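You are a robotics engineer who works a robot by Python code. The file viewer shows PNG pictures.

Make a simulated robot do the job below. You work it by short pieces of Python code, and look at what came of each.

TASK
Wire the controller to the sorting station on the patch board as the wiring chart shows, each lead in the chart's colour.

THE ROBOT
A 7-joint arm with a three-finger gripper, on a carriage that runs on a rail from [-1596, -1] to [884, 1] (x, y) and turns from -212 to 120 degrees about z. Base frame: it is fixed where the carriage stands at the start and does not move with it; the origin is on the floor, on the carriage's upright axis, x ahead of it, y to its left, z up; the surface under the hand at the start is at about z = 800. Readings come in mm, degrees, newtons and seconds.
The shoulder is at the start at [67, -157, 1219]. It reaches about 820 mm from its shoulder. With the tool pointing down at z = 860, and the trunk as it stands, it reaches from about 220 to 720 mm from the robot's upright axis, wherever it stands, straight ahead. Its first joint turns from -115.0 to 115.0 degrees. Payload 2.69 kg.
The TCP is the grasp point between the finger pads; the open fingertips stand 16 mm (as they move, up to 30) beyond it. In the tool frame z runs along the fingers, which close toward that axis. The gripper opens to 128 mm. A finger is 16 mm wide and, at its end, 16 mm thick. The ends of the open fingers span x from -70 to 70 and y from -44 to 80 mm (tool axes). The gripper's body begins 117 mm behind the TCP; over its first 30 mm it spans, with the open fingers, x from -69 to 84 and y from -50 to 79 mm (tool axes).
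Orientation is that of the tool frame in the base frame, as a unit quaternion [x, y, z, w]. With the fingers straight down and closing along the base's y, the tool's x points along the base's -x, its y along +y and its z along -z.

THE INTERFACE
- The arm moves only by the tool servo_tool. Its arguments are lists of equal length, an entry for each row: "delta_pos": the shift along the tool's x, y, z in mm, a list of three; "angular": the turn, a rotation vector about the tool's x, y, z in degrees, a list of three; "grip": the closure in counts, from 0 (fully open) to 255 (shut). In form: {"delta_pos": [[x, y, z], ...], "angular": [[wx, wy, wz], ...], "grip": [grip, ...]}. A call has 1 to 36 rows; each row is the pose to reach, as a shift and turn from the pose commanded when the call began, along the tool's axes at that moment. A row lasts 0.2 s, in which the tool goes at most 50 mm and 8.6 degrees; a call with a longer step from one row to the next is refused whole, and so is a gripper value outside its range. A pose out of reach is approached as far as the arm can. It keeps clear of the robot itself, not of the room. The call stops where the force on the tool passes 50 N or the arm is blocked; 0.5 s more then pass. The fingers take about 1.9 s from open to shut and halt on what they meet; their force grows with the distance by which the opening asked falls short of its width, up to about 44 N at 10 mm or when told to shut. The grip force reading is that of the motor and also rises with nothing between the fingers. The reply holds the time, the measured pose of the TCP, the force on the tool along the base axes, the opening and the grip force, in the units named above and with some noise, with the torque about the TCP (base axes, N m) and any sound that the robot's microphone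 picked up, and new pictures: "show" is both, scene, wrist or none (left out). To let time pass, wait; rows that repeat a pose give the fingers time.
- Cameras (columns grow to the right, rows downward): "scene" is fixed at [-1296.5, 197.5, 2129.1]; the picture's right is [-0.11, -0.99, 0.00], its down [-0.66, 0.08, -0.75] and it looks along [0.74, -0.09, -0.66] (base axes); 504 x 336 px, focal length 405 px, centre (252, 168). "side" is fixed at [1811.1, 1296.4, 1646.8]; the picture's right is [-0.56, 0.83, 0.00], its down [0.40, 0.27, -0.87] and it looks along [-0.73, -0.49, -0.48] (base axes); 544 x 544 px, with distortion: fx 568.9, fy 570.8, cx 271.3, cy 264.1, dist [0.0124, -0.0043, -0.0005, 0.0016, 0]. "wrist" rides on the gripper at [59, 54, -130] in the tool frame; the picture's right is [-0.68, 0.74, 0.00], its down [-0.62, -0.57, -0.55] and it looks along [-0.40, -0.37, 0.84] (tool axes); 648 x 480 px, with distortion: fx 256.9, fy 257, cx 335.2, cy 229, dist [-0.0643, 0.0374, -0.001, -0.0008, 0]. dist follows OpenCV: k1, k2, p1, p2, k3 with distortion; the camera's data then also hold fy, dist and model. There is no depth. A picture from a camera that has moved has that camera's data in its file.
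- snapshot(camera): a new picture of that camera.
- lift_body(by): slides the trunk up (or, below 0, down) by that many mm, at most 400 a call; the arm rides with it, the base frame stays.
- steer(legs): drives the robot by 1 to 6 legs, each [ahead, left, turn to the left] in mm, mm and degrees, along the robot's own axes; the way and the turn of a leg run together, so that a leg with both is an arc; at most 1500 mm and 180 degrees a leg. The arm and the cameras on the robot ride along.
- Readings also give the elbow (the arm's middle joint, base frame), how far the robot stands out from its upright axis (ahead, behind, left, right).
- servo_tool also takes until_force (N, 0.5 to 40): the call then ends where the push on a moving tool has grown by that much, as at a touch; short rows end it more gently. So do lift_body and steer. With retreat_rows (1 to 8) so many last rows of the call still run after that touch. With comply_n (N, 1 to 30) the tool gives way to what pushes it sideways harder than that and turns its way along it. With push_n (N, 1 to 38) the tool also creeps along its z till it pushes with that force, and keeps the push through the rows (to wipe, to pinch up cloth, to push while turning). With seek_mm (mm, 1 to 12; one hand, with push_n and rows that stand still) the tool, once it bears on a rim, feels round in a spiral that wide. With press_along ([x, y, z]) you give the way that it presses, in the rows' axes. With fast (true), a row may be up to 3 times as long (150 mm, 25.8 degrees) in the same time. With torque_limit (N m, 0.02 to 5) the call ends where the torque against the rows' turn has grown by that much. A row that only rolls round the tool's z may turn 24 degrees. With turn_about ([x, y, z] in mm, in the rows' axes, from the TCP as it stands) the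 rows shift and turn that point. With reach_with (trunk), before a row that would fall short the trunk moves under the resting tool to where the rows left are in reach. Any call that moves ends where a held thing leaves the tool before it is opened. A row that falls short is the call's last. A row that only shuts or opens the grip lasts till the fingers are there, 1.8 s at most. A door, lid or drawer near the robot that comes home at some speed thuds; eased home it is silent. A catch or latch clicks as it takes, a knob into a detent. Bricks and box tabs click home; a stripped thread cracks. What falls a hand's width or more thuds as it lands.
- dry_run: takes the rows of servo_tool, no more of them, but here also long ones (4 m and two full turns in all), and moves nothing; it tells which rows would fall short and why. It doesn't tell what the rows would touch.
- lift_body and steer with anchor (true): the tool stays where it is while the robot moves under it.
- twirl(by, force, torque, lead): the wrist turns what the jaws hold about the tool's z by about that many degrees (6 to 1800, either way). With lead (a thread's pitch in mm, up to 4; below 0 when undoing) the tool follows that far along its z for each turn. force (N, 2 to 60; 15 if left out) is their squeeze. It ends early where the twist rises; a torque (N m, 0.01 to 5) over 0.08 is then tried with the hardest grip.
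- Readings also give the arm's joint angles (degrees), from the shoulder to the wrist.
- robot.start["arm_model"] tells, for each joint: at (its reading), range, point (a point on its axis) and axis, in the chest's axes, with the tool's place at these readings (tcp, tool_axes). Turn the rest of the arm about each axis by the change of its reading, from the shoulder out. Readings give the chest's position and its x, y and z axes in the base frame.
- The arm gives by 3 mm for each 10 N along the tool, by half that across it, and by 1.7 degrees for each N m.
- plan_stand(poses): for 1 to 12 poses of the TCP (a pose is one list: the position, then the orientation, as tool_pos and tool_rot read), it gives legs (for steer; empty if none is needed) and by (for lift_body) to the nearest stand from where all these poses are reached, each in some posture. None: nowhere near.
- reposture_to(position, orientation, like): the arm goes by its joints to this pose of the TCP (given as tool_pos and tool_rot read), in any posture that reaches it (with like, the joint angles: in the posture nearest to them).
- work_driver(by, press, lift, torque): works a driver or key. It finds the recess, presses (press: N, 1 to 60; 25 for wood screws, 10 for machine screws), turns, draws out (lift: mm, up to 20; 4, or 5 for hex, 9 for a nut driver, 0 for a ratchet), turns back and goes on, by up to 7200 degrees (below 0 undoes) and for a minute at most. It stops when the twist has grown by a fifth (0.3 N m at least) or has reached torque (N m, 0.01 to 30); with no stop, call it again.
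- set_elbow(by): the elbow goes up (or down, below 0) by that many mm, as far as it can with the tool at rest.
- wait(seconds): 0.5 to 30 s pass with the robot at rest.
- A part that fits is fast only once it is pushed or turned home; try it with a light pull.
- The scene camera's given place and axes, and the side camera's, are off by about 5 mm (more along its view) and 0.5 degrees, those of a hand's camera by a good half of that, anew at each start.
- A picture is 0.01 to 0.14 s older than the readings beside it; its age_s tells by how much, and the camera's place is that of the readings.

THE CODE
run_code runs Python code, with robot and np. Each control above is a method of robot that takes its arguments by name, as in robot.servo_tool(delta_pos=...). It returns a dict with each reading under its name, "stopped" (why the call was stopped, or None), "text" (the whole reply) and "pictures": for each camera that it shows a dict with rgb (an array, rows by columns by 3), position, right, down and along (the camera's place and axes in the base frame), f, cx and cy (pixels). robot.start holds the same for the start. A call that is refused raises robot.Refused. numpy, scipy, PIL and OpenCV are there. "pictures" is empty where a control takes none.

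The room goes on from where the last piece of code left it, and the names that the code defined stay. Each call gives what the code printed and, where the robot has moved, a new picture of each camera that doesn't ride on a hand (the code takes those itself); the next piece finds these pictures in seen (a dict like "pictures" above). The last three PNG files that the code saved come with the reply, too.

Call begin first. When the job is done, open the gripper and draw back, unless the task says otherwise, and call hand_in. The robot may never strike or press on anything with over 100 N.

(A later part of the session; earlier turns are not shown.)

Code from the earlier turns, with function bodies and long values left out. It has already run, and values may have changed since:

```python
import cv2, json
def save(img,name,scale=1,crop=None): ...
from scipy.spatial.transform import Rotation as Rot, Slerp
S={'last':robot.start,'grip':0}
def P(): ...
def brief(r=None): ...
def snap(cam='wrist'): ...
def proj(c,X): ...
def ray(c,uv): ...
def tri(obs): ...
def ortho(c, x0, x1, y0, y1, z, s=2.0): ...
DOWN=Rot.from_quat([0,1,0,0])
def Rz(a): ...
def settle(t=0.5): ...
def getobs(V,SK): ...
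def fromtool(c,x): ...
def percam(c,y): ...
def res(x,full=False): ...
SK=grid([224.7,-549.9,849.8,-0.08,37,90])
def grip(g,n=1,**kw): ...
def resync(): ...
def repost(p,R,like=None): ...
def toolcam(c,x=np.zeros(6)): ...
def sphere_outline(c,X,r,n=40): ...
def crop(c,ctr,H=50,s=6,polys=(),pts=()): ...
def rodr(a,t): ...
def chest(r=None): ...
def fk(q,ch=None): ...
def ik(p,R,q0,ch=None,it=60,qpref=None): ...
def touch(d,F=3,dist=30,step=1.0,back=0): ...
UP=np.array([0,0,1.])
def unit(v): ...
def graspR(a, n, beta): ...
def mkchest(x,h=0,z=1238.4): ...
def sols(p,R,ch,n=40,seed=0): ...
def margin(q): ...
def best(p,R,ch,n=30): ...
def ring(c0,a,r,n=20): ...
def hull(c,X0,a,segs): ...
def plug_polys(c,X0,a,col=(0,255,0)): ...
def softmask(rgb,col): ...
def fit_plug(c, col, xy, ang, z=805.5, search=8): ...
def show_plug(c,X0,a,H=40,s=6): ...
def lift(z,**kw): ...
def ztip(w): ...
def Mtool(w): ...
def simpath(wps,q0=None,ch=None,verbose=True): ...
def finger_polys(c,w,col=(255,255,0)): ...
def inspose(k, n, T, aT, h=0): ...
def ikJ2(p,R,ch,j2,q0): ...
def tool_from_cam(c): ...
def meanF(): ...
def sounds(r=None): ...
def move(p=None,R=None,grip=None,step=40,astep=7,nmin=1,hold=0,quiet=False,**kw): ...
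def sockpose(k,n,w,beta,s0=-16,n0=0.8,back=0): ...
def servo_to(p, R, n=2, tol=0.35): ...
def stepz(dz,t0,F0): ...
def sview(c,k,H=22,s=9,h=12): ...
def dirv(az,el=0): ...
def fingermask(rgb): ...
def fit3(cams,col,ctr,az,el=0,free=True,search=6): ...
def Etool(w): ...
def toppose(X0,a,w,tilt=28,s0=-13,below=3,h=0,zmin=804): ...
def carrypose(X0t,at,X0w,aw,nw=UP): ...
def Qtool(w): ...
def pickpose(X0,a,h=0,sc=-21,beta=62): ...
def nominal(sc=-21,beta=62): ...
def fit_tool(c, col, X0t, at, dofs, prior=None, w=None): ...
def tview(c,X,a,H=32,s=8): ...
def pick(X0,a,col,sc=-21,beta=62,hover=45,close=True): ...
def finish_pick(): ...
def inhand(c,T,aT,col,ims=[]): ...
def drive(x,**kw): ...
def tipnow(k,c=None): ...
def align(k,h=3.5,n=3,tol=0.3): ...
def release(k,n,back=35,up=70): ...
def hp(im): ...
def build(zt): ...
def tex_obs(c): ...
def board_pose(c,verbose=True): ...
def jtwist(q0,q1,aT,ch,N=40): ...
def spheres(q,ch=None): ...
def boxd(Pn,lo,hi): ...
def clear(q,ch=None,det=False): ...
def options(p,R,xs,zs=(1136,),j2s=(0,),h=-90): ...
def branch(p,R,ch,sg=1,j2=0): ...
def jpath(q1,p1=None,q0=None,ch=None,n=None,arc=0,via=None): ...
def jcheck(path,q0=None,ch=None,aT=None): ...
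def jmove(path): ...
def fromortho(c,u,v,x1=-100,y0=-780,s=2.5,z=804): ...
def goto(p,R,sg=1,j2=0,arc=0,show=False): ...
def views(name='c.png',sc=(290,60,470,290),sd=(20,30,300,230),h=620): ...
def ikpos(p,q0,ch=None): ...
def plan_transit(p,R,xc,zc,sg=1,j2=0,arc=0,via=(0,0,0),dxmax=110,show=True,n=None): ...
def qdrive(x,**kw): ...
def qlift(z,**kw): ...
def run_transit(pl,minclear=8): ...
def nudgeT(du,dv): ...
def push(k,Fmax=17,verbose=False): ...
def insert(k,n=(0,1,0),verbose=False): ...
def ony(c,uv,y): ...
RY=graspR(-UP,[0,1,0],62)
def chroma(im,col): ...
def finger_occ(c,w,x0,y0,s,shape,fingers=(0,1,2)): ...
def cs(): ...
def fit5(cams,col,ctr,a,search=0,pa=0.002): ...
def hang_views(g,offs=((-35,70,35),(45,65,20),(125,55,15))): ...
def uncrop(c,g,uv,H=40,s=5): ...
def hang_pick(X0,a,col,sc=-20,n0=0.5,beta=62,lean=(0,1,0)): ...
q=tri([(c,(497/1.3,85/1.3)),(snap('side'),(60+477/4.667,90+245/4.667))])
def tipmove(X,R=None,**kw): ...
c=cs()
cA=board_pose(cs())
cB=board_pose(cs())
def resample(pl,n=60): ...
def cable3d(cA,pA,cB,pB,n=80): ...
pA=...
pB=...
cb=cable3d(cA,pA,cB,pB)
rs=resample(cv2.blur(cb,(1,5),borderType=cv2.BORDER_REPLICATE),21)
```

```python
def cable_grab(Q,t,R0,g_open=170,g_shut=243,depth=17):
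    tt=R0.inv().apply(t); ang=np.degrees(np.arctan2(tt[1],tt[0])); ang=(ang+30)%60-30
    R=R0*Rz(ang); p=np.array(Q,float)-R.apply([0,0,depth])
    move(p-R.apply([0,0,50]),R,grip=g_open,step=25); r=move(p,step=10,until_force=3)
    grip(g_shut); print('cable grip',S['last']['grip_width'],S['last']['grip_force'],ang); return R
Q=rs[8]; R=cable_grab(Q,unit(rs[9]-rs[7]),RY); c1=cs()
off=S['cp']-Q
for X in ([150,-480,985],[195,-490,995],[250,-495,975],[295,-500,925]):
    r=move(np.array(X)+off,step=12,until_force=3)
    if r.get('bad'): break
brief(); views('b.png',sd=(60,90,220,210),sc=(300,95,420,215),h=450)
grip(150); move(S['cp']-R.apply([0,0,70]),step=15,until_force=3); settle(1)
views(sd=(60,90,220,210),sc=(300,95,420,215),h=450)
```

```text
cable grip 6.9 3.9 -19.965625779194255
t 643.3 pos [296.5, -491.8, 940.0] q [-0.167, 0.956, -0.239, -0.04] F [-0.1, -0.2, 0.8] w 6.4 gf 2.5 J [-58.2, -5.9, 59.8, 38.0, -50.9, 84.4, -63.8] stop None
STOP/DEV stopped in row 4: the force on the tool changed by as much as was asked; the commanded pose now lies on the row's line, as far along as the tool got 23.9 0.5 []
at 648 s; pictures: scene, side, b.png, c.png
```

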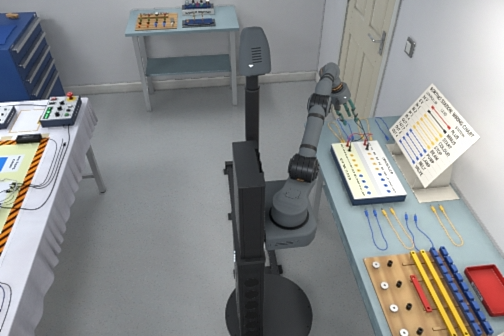

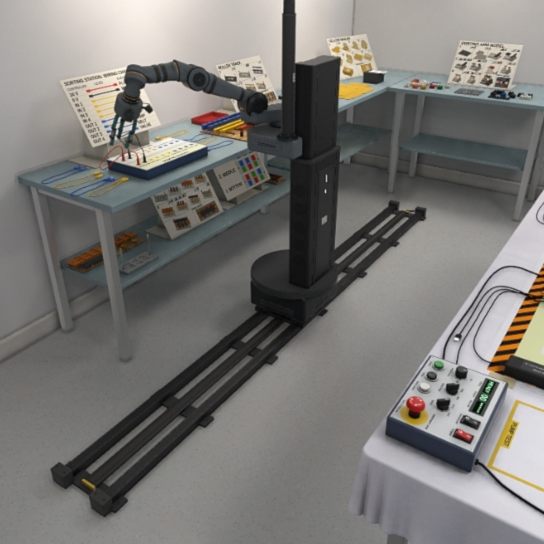

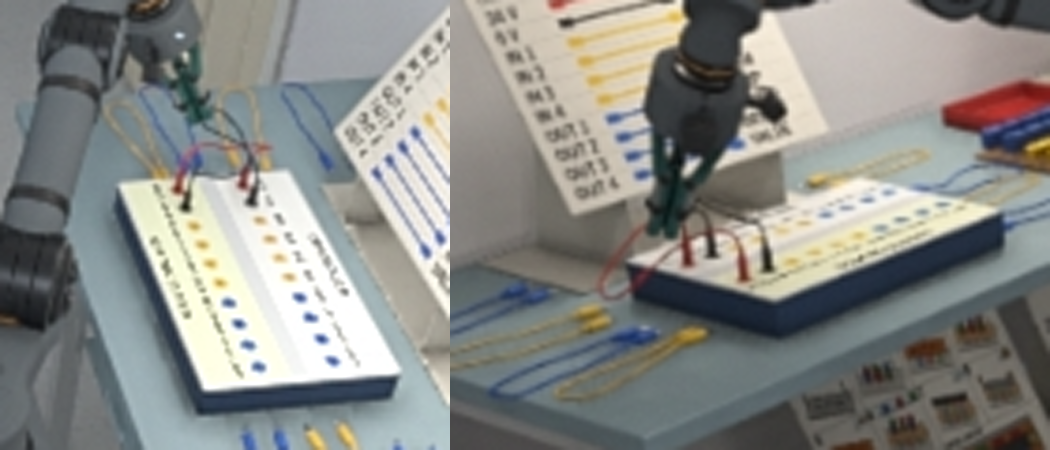

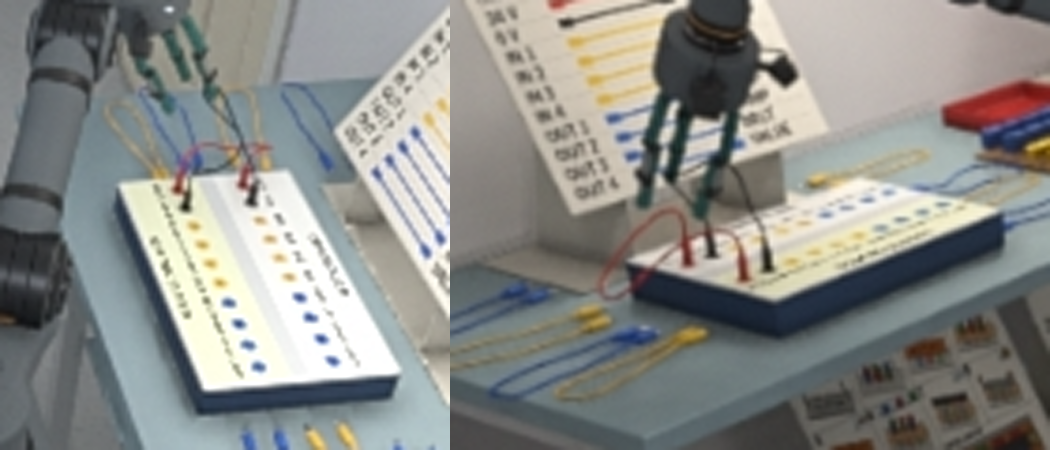

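```python
print(meanF()); c=cs(); move(S['cp']+[-8,-8,-10],step=5); print(meanF()); c2=cs()
save(np.hstack([c['rgb'][60:480,130:560],c2['rgb'][60:480,130:560]]),'a.png',1.8)
```

```text
[-2.   -0.66 -1.68]
[ 0.   -0.17  0.36]
at 651 s; pictures: scene, side, a.png
```

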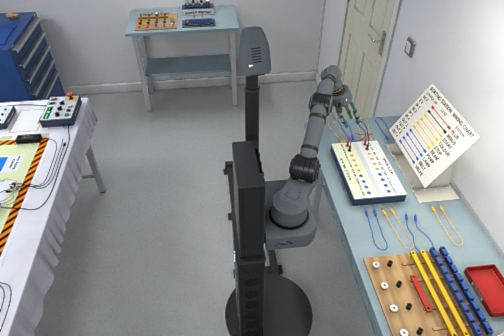

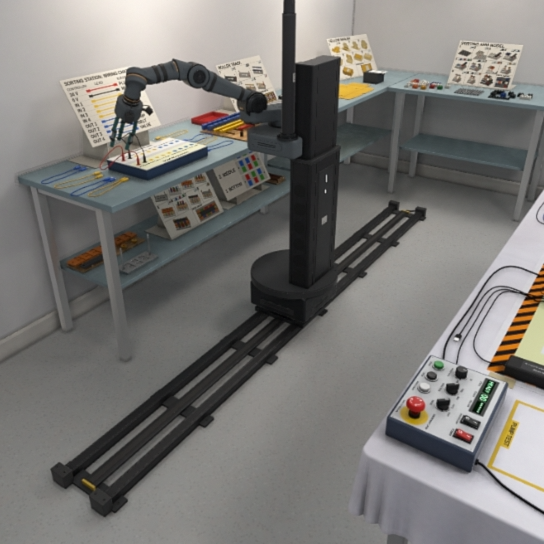

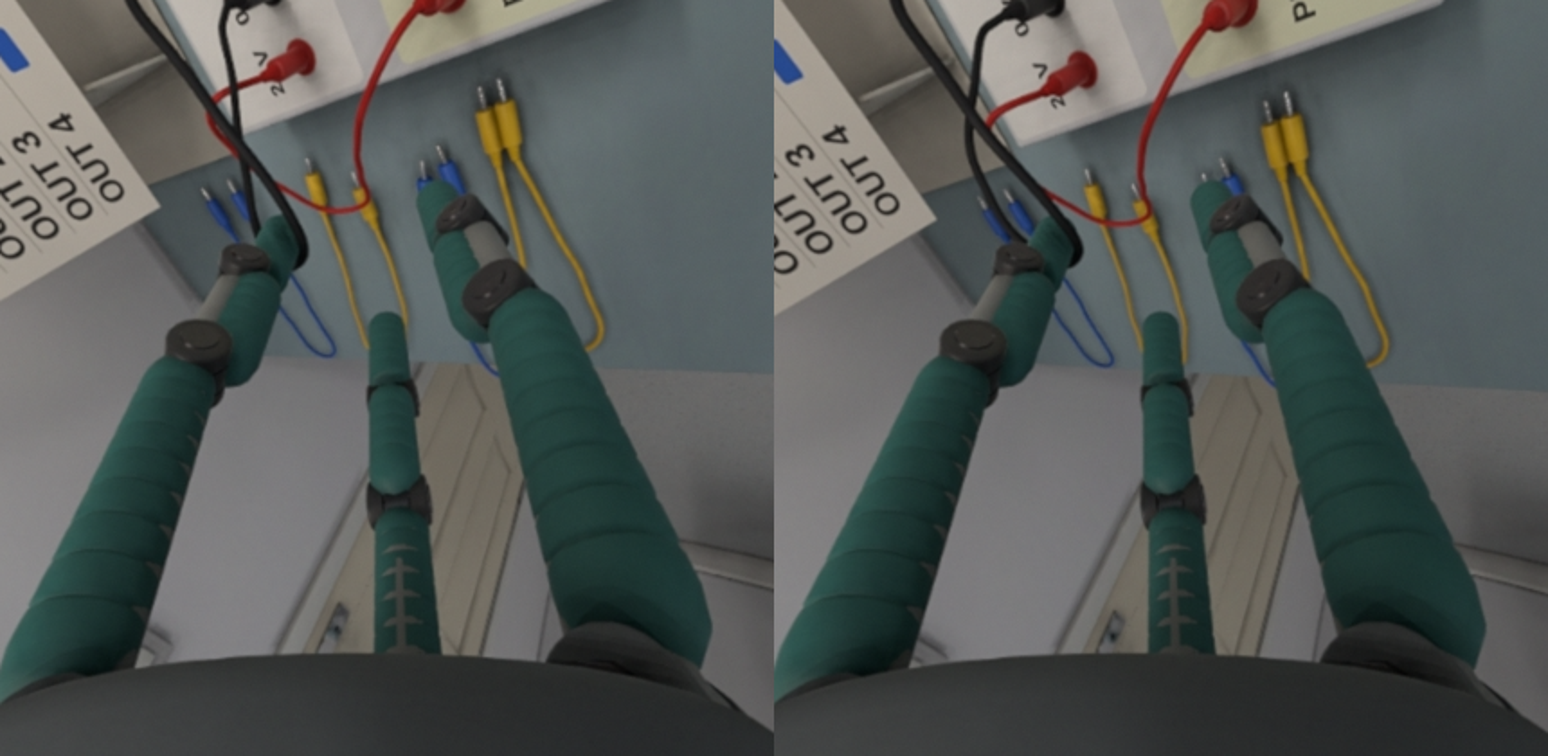

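```python
qdrive(-50,anchor=True); brief()
FB=np.array([0.866,-0.5,0])*(S['last']['grip_width']/2+8)+[0,0,22]; XB=S['cp']+S['cR'].apply(FB); print(XB)
z0=S['cR'].apply([0,0,1]); z1=unit([-0.72,-0.2,-0.66]); Q=Rot.from_rotvec(unit(np.cross(z0,z1))*np.arccos(z0@z1)); R=Q*S['cR']
p=XB+[5,5,-12]-R.apply(FB); simpath([(p,R),(p-z1*70,R)])
r=move(p,R,step=10,astep=4,until_force=3); brief()
r=move(S['cp']-z1*70,step=7,until_force=3); brief(); settle(1); c=cs()
save(c['rgb'],'a.png',1.2); views(sd=(60,90,220,210),sc=(300,95,420,215),h=450)
```

```text
t 656.6 pos [289.3, -476.7, 971.3] q [-0.167, 0.956, -0.237, -0.041] F [-0.4, -0.3, -0.2] w 52.7 gf 0.0 J [-35.8, -21.1, 11.8, 118.7, -49.7, 46.3, -37.4] stop None
[ 267.15 -510.18  964.08]
[-56.  -1.  65.  41. -87. 136. -92.] 28
fail 1 3 [ -59.    1.   74.   18. -115.  164. -126.]
t 659.5 pos [305.1, -482.3, 943.0] q [-0.062, 0.911, -0.081, -0.4] F [-0.4, 0.3, 0.3] w 52.7 gf 0.0 J [-56.1, -0.4, 65.3, 40.3, -87.6, 136.9, -93.5] stop None
STOP/DEV None 47.3 0.3 ['out of reach, approached as far as the arm can: row 4 (row 4: joint 6 at its end (1 is at the shoulder); short by 5.0 mm and 0.0 degrees)']
t 661.1 pos [320.8, -478.5, 958.5] q [-0.064, 0.91, -0.083, -0.401] F [0.8, 0.2, 0.6] w 52.7 gf 0.0 J [-58.3, 0.9, 73.1, 19.3, -112.9, 163.5, -123.7] stop None
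at 663 s; pictures: scene, side, a.png, c.png
```

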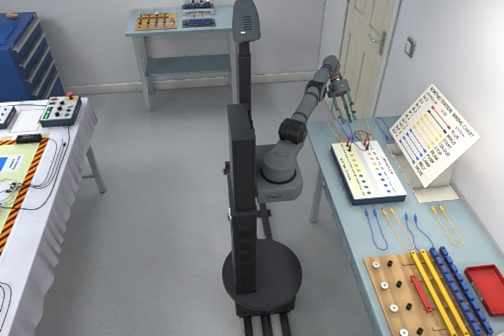

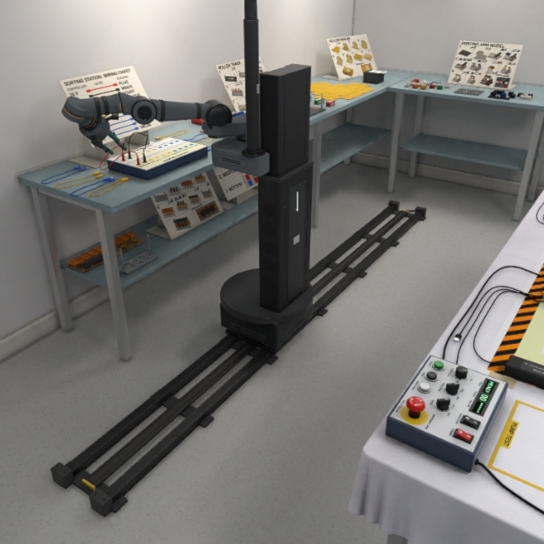

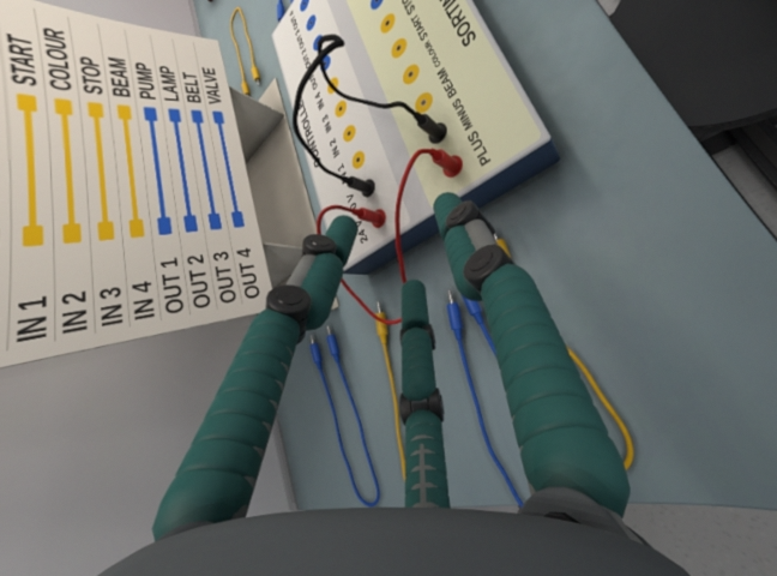

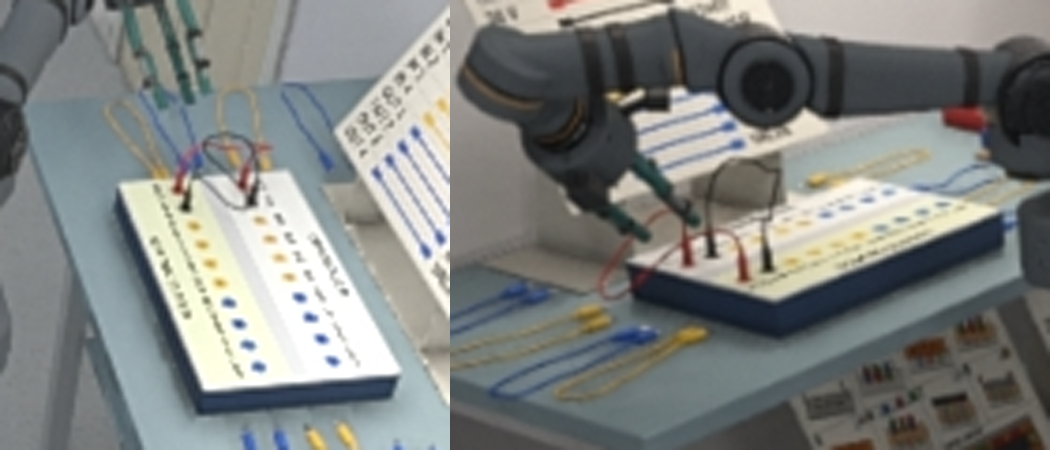

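```python
qdrive(200,anchor=True); move(S['cp']+[50,20,60]); qdrive(330,anchor=True); qlift(1136); brief()
RV=Rz(-45)*DOWN
S['grip']=0; goto(np.array([390,-470,1000.]),RV,show=True); grip(0)
move([390,-490,960]); cA=cs(); move([400,-600,960]); cB=cs(); brief()
save(np.hstack([ortho(k,200,540,-800,-380,805.5,2.2) for k in (cA,cB)]),'a.png')
```

```text
t 670.1 pos [369.9, -457.3, 1088.3] q [-0.062, 0.91, -0.084, -0.402] F [0.2, -0.6, -0.3] w 52.7 gf 0.0 J [-110.0, 71.7, 62.9, 25.7, -98.8, 137.7, -119.9] stop None
[-86.  48.  44.  65. -72. 112. -89.] [ 376. -463. 1060.] a [-0.62  0.36 -0.7 ] z [-0.63 -0.12 -0.77] clear 293 tw -3
[-60.  24.  29.  89. -44.  87. -58.] [ 383. -466. 1030.] a [-0.21  0.41 -0.89] z [-0.35 -0.05 -0.94] clear 273 tw 5
[-34.   0.  20. 107. -17.  62. -27.] [ 390. -470. 1000.] a [ 0.33  0.33 -0.88] z [-0. -0. -1.] clear 240 tw 25
t 679.0 pos [399.1, -597.6, 960.2] q [0.382, 0.924, 0.001, 0.001] F [-0.8, 0.0, 0.5] w 127.9 gf 0.1 J [-27.9, -0.1, 45.5, 70.7, -21.0, 75.2, -38.1] stop None
at 679 s; pictures: scene, side, a.png
```

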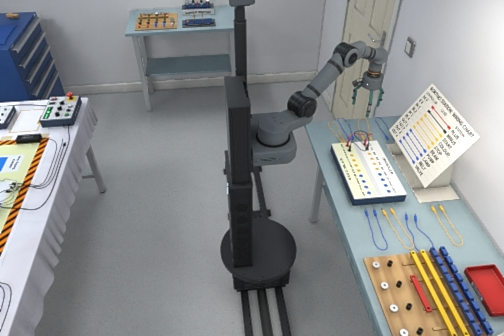

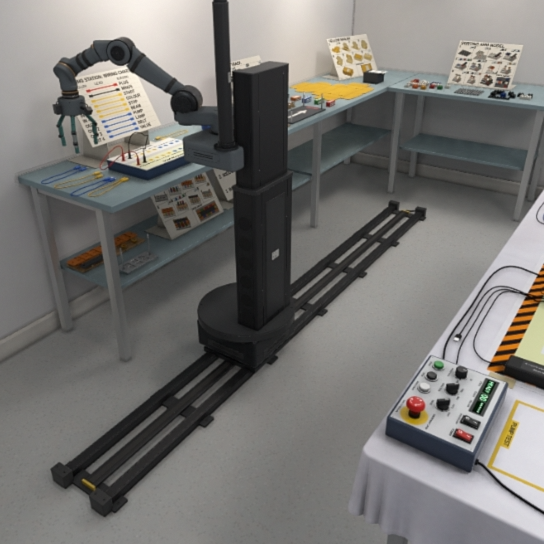

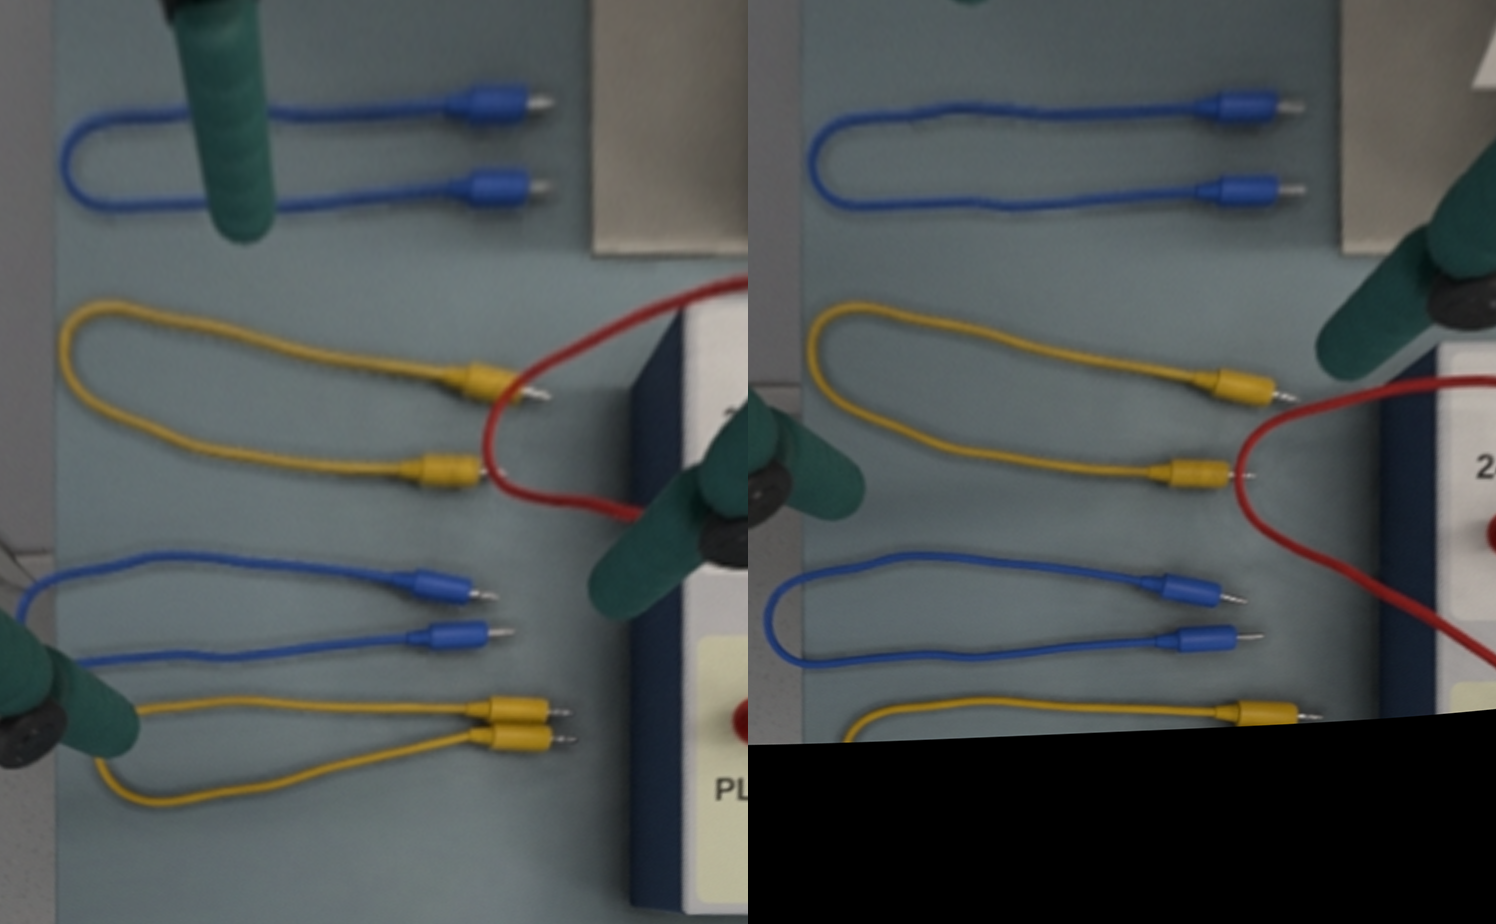

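```python
print(S['last']['chest position'],S['last']['robot x, y, heading'])
yA=fit3([cA,cB],'y',[336,-586,805.8],180,0,free=False); save(np.hstack([show_plug(k,*yA) for k in (cA,cB)]),'a.png')
def pick(X0,a,col,sc=-19.5,beta=62,hover=45,close=True,slide=0):
    p,R=pickpose(X0,a,0,sc,beta); b=np.radians(beta); nT=np.array([0,np.sin(b),-np.cos(b)])
    r=move(p+UP*hover-a*slide,R,grip=210)
    if r.get('bad'): return None
    if slide: r=move(p+UP*16-a*slide*0.6,step=16); r=move(p+UP*14,step=12,until_force=3)
    else: r=move(p+UP*14,step=16)
    if r.get('bad'): return None
    r=touch(-UP,3,9.5,1.5)
    if r['stopped']: print('early touch',P()-p); save(crop(cs(),(330,195),50,8),'a.png'); return None
    grip(220); r=touch(-UP,3.5,9,0.6); print('touch at',P()-p,bool(r['stopped']))
    c=cs(); w=S['last']['grip_width']; Tn,aT=nominal(sc,beta)
    low=(w/4+4+5.5)*np.sin(b)+(ztip(w)-2.5)*np.cos(b)+2.5
    X=Tn-13*aT; X=X+nT*(-low+5.8-X@nT)
    X,at,x,f=fit_tool(c,col,X,aT,[('t',aT),('t',[1,0,0]),('r',nT)],prior=[0,0,1]); print('along, side, yaw/2',x,round(f,1))
    S['pk']=dict(c0=c,X=X,at=at,dx=x,aT=aT,nT=nT,Tn=Tn,col=col)
    if close: return finish_pick()
p,R=pickpose(*yA,45,-19.5); p=p-yA[1]*50
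for o in options(p,R,(300,400,500),(1070,1136)): print(o)
```

```text
[112.1, 0.4, 1135.5] [112.1, -1.0, -90.0]
fit ctr [ 335.93 -585.49  805.8   178.07    0.  ] score 0.37
(400, 1070, [-26, 0, 63, 81, -82, 99, -152], 78)
(400, 1136, [-26, 0, 74, 74, -81, 95, -147], 78)
(400, 1136, [-26, 0, 74, 74, 156, -95, 90], 78)
(500, 1070, [-16, 0, 58, 94, -86, 87, -143], 78)
(500, 1070, [-16, 0, 58, 94, 145, -87, 88], 78)
(500, 1136, [-16, 0, 69, 88, -87, 84, -137], 81)
(500, 1136, [-16, 0, 69, 88, 142, -84, 92], 81)
at 679 s; pictures: a.png
```

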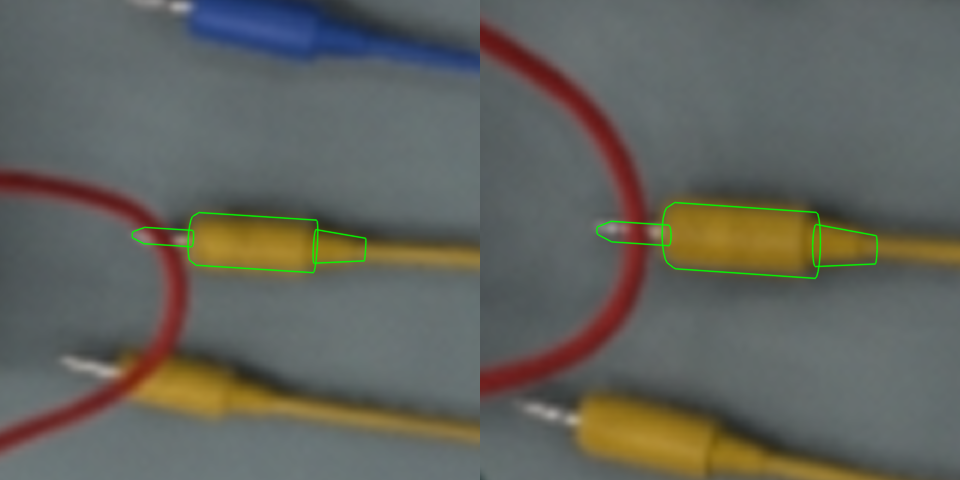

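```python
move([330,-520,1030],grip=210)
pl=plan_transit(p+[20,0,50],R,500,1136,dxmax=140); run_transit(pl); brief()
pick(*yA,'y',slide=50); brief()
```

```text
241 1136 [-25.   0.  30.  97. -42.  77. -74.] [ 364. -543.  993.] a [-0.29  0.5  -0.82] z [-0.35  0.03 -0.93] clear 192 tipz 942 tw -28
371 1136 [ -23.    0.   45.   94.  -63.   83. -108.] [ 398. -565.  957.] a [-0.81  0.4  -0.42] z [-0.67  0.06 -0.74] clear 188 tipz 920 tw -57
500 1136 [ -18.    0.   61.   91.  -85.   88. -143.] [ 431. -588.  921.] a [-1.    0.03 -0.  ] z [-0.88  0.03 -0.47] clear 129 tipz 902 tw -93
t 689.0 pos [431.7, -587.9, 920.8] q [-0.599, 0.615, 0.368, -0.357] F [-1.2, 0.8, -0.2] w 23.0 gf 0.1 J [-14.9, -4.5, 61.0, 91.4, -84.5, 88.3, -142.7] stop None
touch at [ 0.91 -0.15  2.51] True
along, side, yaw/2 [ 0.16  0.13 -0.57] 10.3
grip 13.1 13.1
in hand: along, n, pitch/2 [ 0.68  0.24 -0.2 ] 13.6
T [ 0.    6.54 55.66] beta 61.60490677569058
t 704.9 pos [360.6, -586.8, 846.0] q [-0.596, 0.617, 0.368, -0.358] F [0.2, 1.3, -0.8] w 13.1 gf 43.8 J [-8.8, -3.3, 72.3, 89.9, -90.5, 79.7, -131.1] stop None
at 705 s; pictures: scene, side, a.png
```

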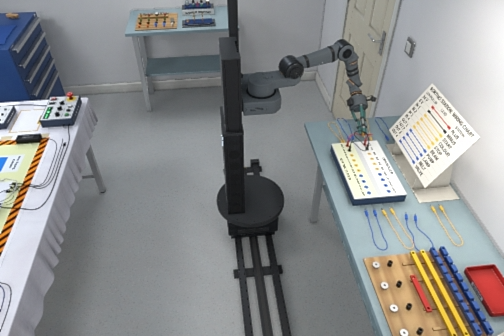

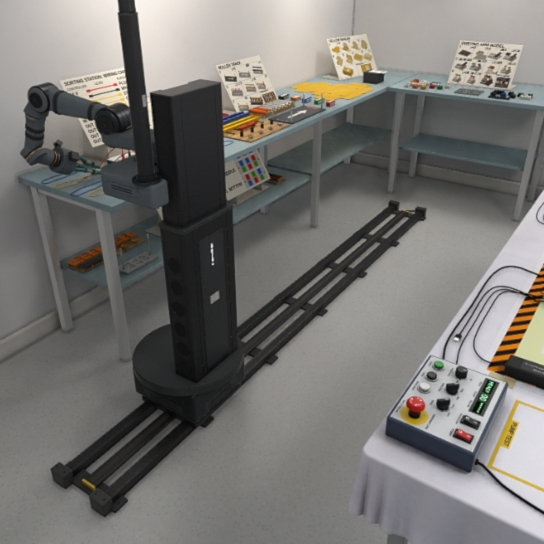

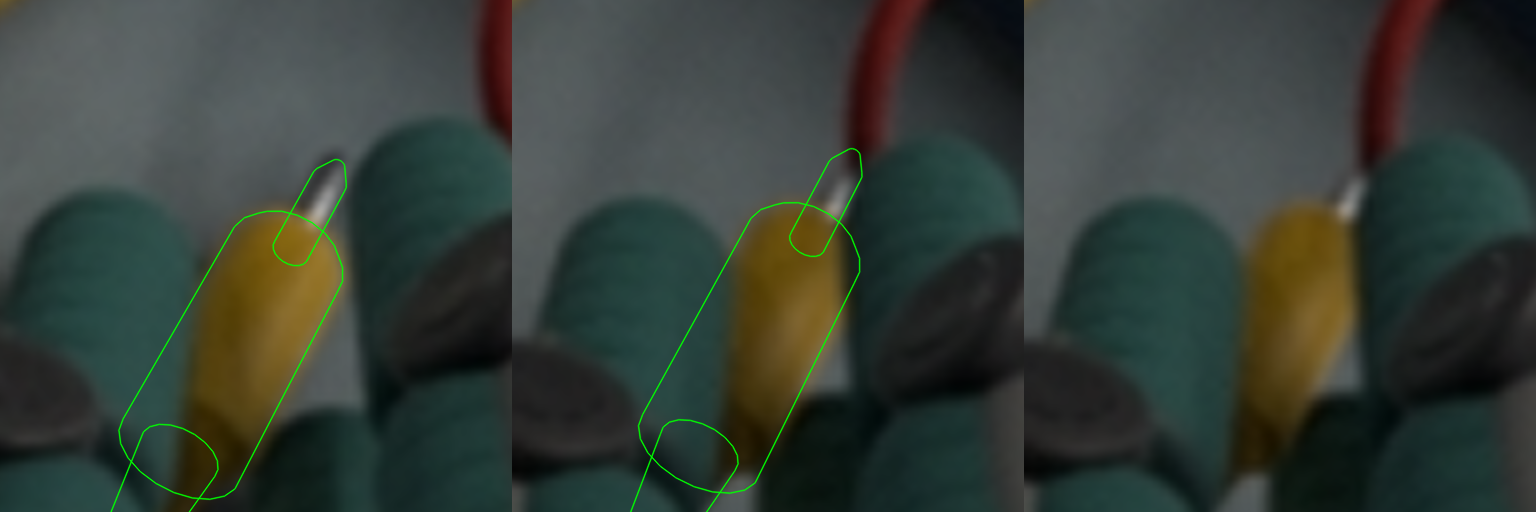

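```python
move(S['cp']+[60,0,20],step=15,until_force=4); 
simpath([(np.array([430,-585,1060.]),S['cR'])])
move([430,-585,1060],step=25); qlift(1366); settle(1); views('b.png',sd=(0,0,260,230),sc=(270,20,450,200),h=480)
pl=plan_transit(np.array([300,-265,1290.]),S['cR'],130,1366,dxmax=140)
```

```text
[ -15.   -4.   41.   93.  -88.  102. -163.] 9
378 1364 [ -28.   -2.   32.  110.  -77.  104. -155.] [ 386. -478. 1290.] a [-1.    0.09 -0.02] z [-0.86  0.09 -0.49] clear 184 tipz 1267 tw -2
254 1365 [ -44.   -1.   28.  120.  -67.  107. -146.] [ 343. -371. 1290.] a [-1.    0.09  0.01] z [-0.88  0.1  -0.47] clear 283 tipz 1267 tw -3
130 1366 [ -63.    0.   27.  122.  -57.  109. -137.] [ 300. -265. 1290.] a [-1.    0.04  0.  ] z [-0.88  0.03 -0.47] clear 388 tipz 1269 tw 0
at 717 s; pictures: scene, side, b.png
```

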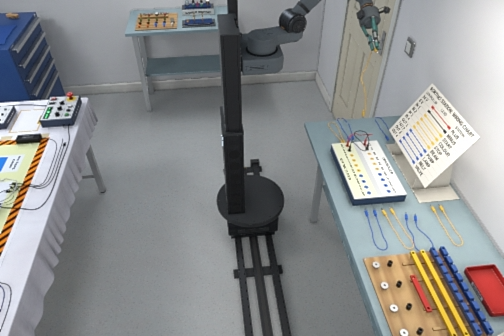

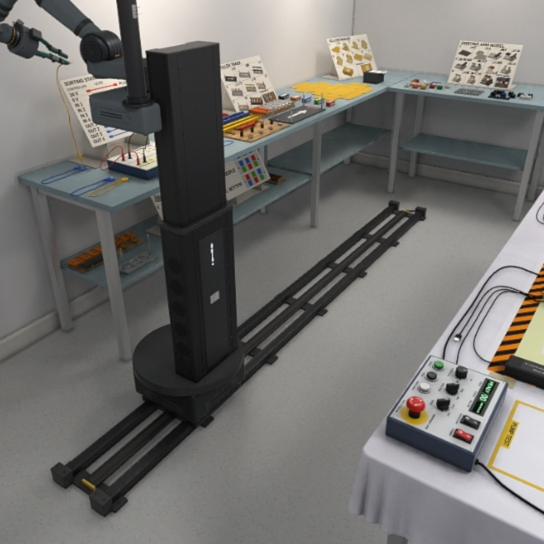

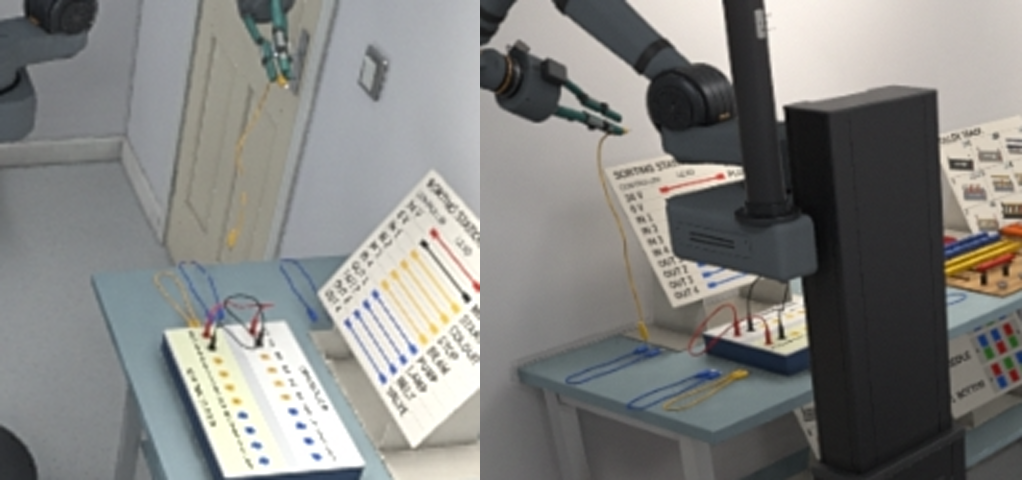

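```python
move([440,-440,1290],step=25)
pl=plan_transit(np.array([260,-260,1290.]),S['cR'],60,1366,dxmax=140,show=False); run_transit(pl); settle(1)
qlift(1100); brief()
move([200,-370,1025],step=20)
k=14
p1,R1=inspose(k,dirv(90),S['T'],S['aT'],45); p1=p1+[0,50,0]
pl=plan_transit(p1,R1,SK[k][0]-480,1070,arc=30,via=(40,0,0))
views(sd=(20,30,300,260),sc=(290,60,430,220),h=480)
```

```text
t 740.5 pos [259.4, -261.0, 1028.4] q [-0.596, 0.617, 0.369, -0.359] F [-0.1, 0.2, -0.7] w 13.1 gf 44.1 J [-65.4, 0.7, 30.2, 115.2, -58.9, 115.4, -141.2] stop None
-33 1095 [ -63.    3.   20.  112.  -66.   99. -119.] [ 201. -373. 1028.] a [-0.94 -0.07 -0.33] z [-0.68 -0.27 -0.69] clear 177 tipz 993 tw 26
-125 1089 [-67.   2.  17. 109. -62.  88. -92.] [ 189. -377. 1022.] a [-0.78 -0.1  -0.61] z [-0.45 -0.42 -0.79] clear 201 tipz 980 tw 46
-218 1083 [-69.   1.  18. 106. -59.  76. -65.] [ 164. -381. 1007.] a [-0.55 -0.09 -0.83] z [-0.26 -0.48 -0.83] clear 200 tipz 959 tw 63
-311 1076 [-69.   1.  22. 104. -55.  65. -38.] [ 127. -385.  982.] a [-0.28 -0.04 -0.96] z [-0.12 -0.5  -0.86] clear 177 tipz 931 tw 79
-403 1070 [-68.   0.  26. 103. -52.  54. -11.] [  77. -389.  947.] a [ 0. -0. -1.] z [ 0.   -0.48 -0.88] clear 143 tipz 895 tw 96
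at 743 s; pictures: scene, side, c.png
```

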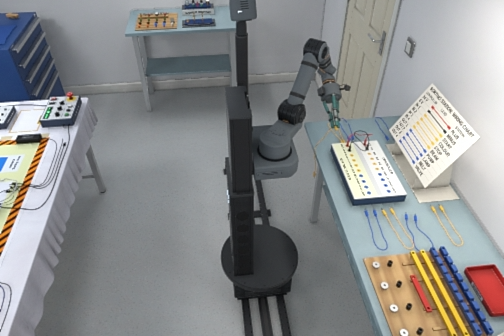

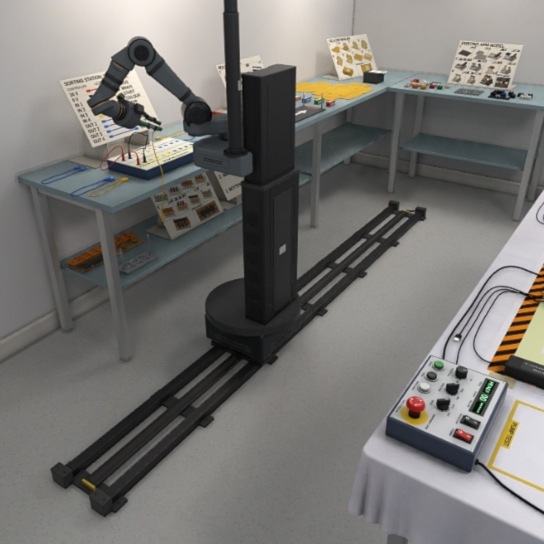

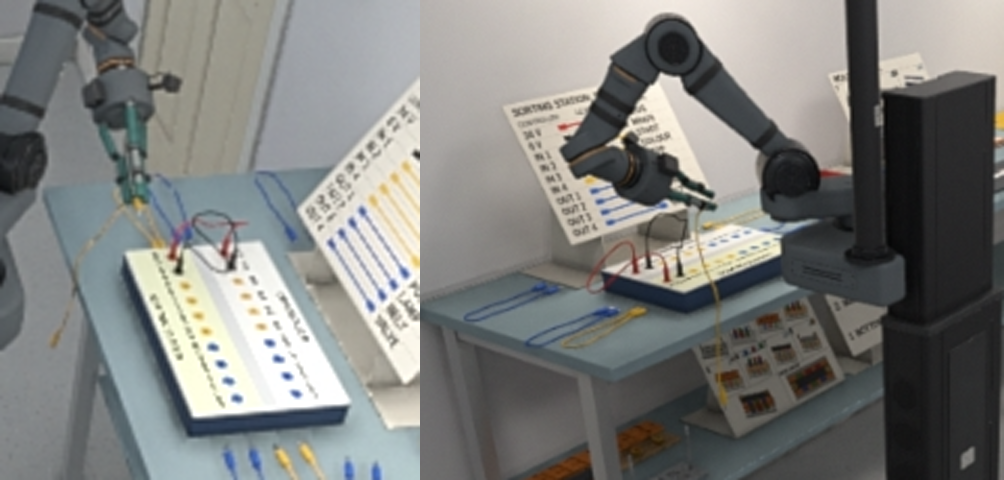

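```python
run_transit(pl); brief(); c=board_pose(cs())
def check(c,name='a.png'):
    save(np.hstack([cv2.resize(c['rgb'],(691,512)),tview(c,S['T']-13*S['aT'],S['aT'])]),name)
check(c); views(sd=(60,90,240,240),sc=(290,95,420,215),h=450)
```

```text
t 765.2 pos [76.7, -390.0, 947.4] q [0.001, 0.969, -0.247, 0.0] F [0.3, -0.3, -0.2] w 12.5 gf 44.0 J [-66.9, -0.9, 26.4, 103.5, -52.4, 53.3, -9.6] stop None
board 11 59 corr [-1.56  0.56  0.69  0.   -0.03 -0.03] rms 0.05
at 768 s; pictures: scene, side, a.png, c.png
```

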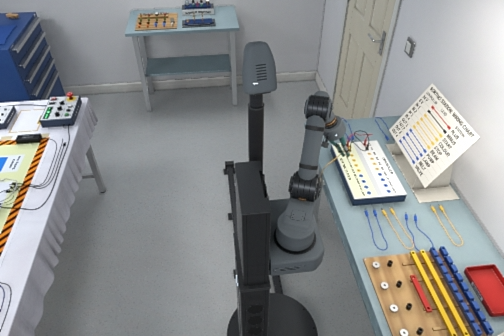

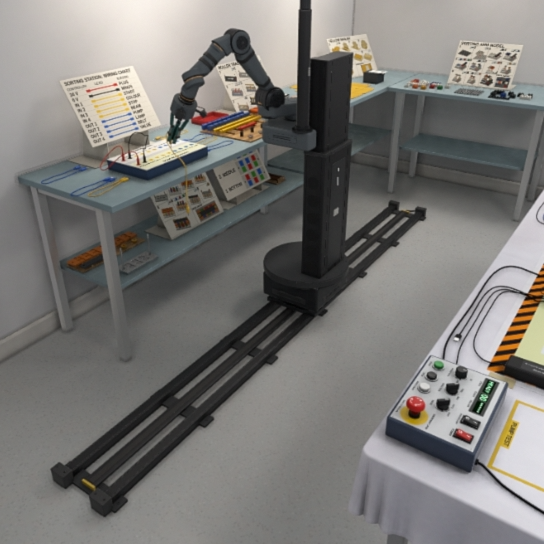

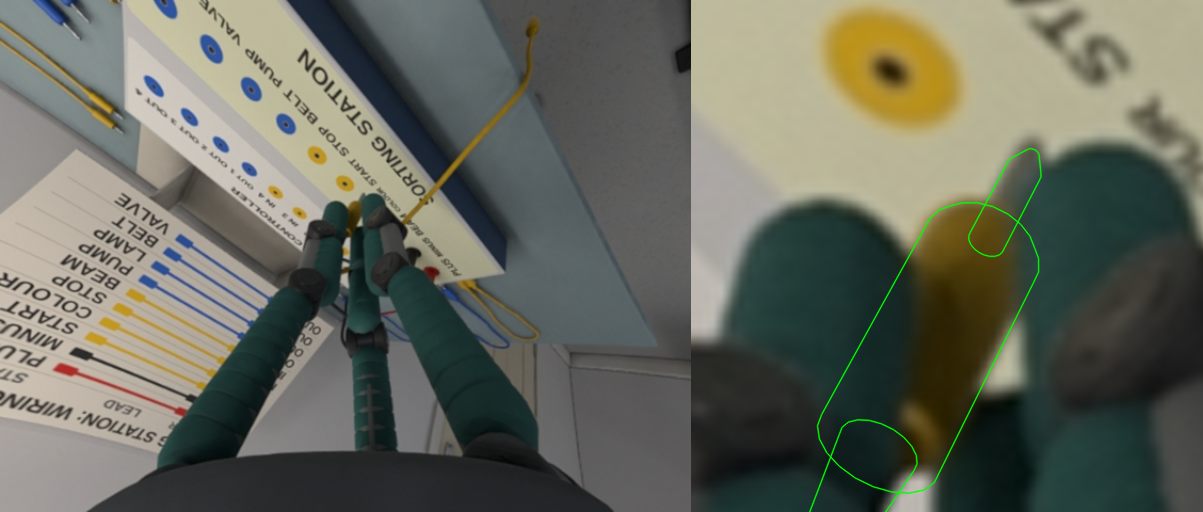

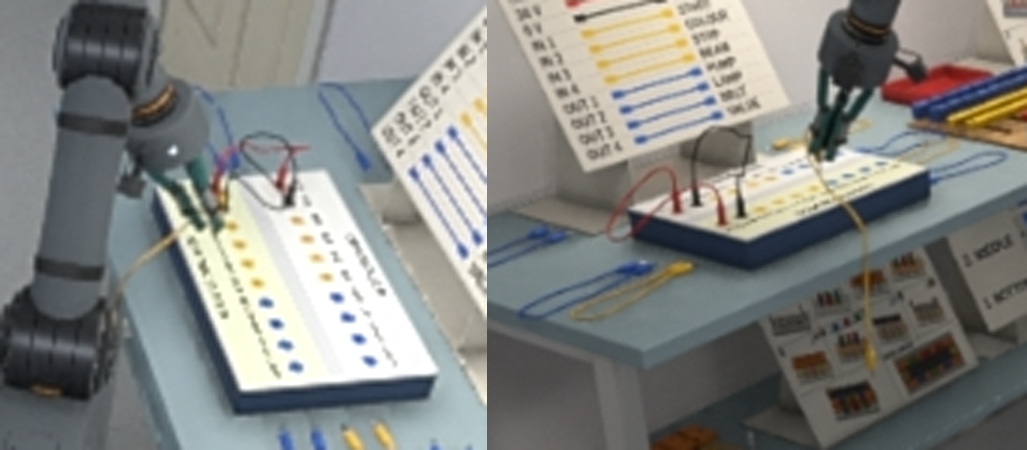

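```python
nudgeT(0,-0.7)
insert(14); brief(); views(sd=(60,90,240,240),sc=(290,95,420,215),h=450)
```

```text
T [ 0.    6.57 57.03]
aligned [-0.38 -0.12  3.4 ] nb 57
[ 0.6 -0.  -9.9] F[-1.2  0.3 12.4] 
[  0.4  -0.3 -13.7] F[ 0.2 -1.1  9.6] ['heard: snap']
[  0.4  -0.3 -13.8] F[-0.9  0.2 13.2] 
[  0.4  -0.4 -13.8] F[-1.7  0.6 16.8] 
[  0.5  -0.6 -13.8] F[-1.2 -0.6 20.4] 
result stop snap True w 12.4
rest [ 1.53 -1.66  4.22]
t 833.3 pos [75.2, -403.8, 958.4] q [0.0, 0.969, -0.246, 0.0] F [-0.3, 0.4, 0.4] w 23.4 gf 0.0 J [-64.5, -2.1, 25.9, 101.2, -51.5, 54.9, -13.4] stop None
at 833 s; pictures: scene, side, a.png, c.png
```

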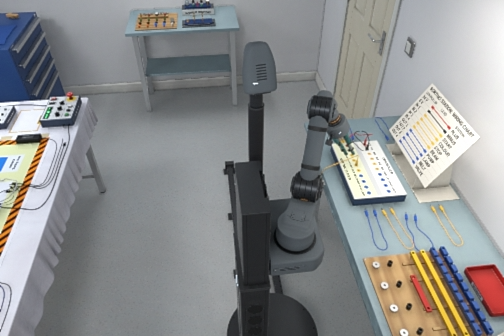

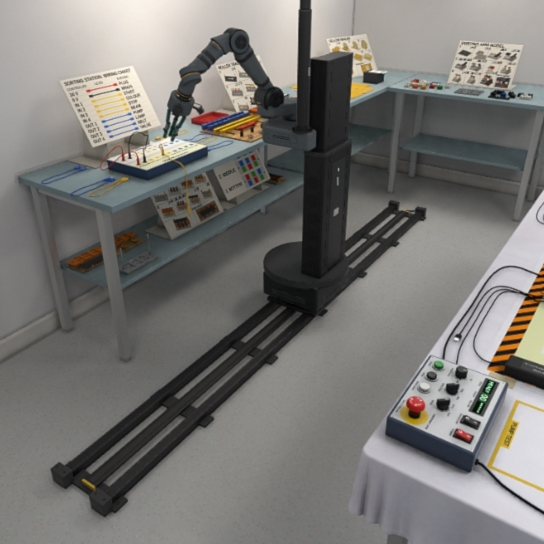

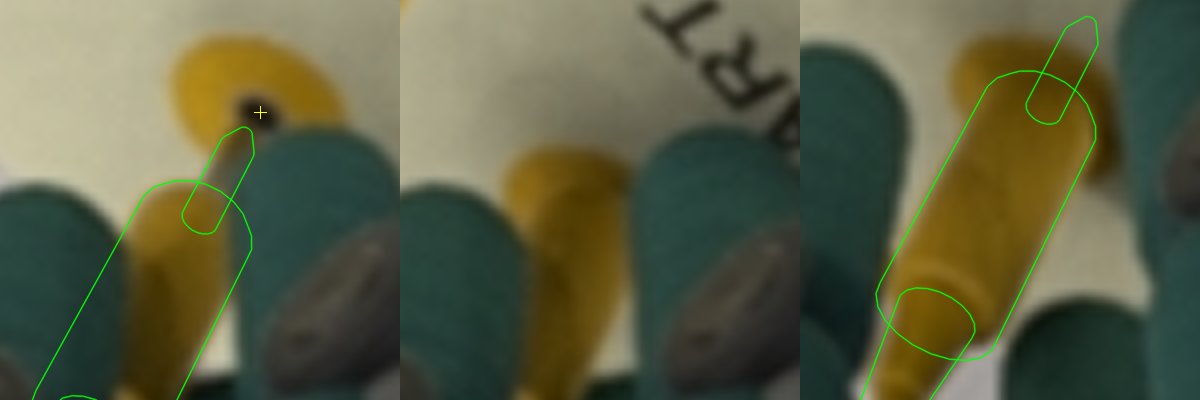

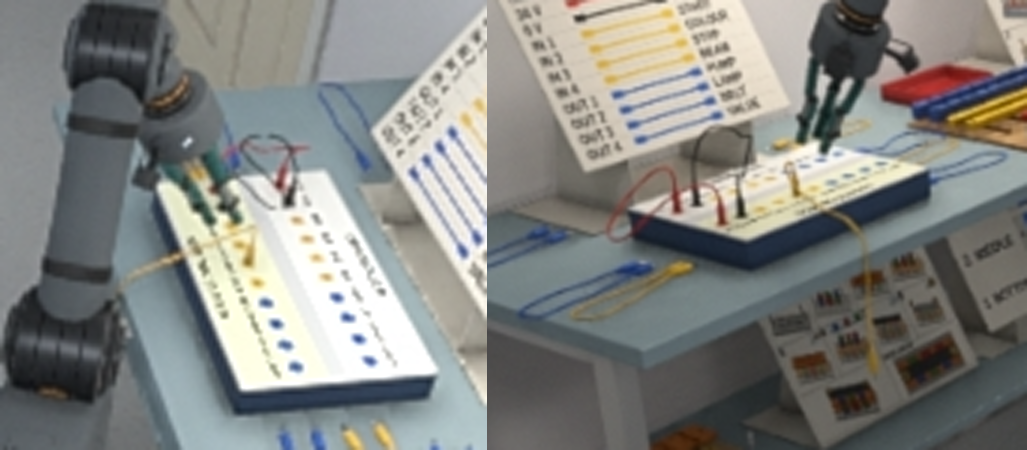

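```python
def blob(c,col,g,rad=45):
    f=c['rgb'].astype(float); r,gg,b=f[...,0],f[...,1],f[...,2]
    m=((r-b)/(r+b+15)>0.35)&(gg/(r+1)>0.66)&(gg/(r+1)<0.98) if col=='y' else ((b-gg)/(b+gg+15)>0.17)&((b-r)/(b+r+15)>0.3)
    D=np.linalg.norm(np.array(c['position'])-g); px=257/D
    dt=cv2.distanceTransform(m.astype(np.uint8),cv2.DIST_L2,5); uv=proj(c,g)[0]
    Y,X=np.mgrid[:480,:648]; dist=np.hypot(X-uv[0],Y-uv[1])
    core=(dt>3.6*px)&(dist<rad*px); n,lab,st,ce=cv2.connectedComponentsWithStats(core.astype(np.uint8))
    if n<2: return None
    i=1+np.argmax(st[1:,4]/(1+np.linalg.norm(ce[1:]-uv,axis=1)/(20*px))); return ce[i]
def go_front(g):
    move([S['cp'][0],-300,max(S['cp'][2],980)],RY,step=25,until_force=5) if S['cp'][1]<-310 else None
    move([S['cp'][0],-235,960],RY,grip=120); qlift(960); qdrive(g[0]-470); move([g[0],-225,800],step=25)
def measure_hang(g,col):
    HV=[]
    for d in ((-45,80,70),(20,75,45),(125,65,40)):
        move(g+np.array(d),RY,step=30); HV.append(cs())
    ob=[(c,blob(c,col,g)) for c in HV]; ob=[o for o in ob if o[1] is not None]; g2=tri(ob)
    print('blobs',len(ob),g2,[np.round(proj(c,g2)[0]-u,1) for c,u in ob])
    X,a=fit5(HV,col,g2,-UP); S['HV']=HV
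    save(np.hstack([crop(k,proj(k,X-13*a)[0],40,5,plug_polys(k,X,a)) for k in HV]),'a.png'); return X,a
g=ony(snap('side'),(189.3,210),-305); print(g)
go_front(g); X0,a=measure_hang(g,'y'); brief()
```

```text
[  81.44 -305.    630.32]
blobs 3 [ 110.68 -300.53  635.72] [array([-2.1,  3.6]), array([ 1.7, -2.7]), array([ 0.9, -2. ])]
fit5 ctr [ 112.43 -302.98  635.28] a [-0.01  0.09 -1.  ] cost 243.4
t 847.9 pos [206.5, -238.5, 671.5] q [-0.001, 0.971, -0.241, 0.001] F [-0.5, 0.1, -1.2] w 67.3 gf 0.0 J [-80.9, -5.7, 59.2, 81.8, -55.0, 52.8, 14.1] stop None
at 848 s; pictures: scene, side, a.png
```

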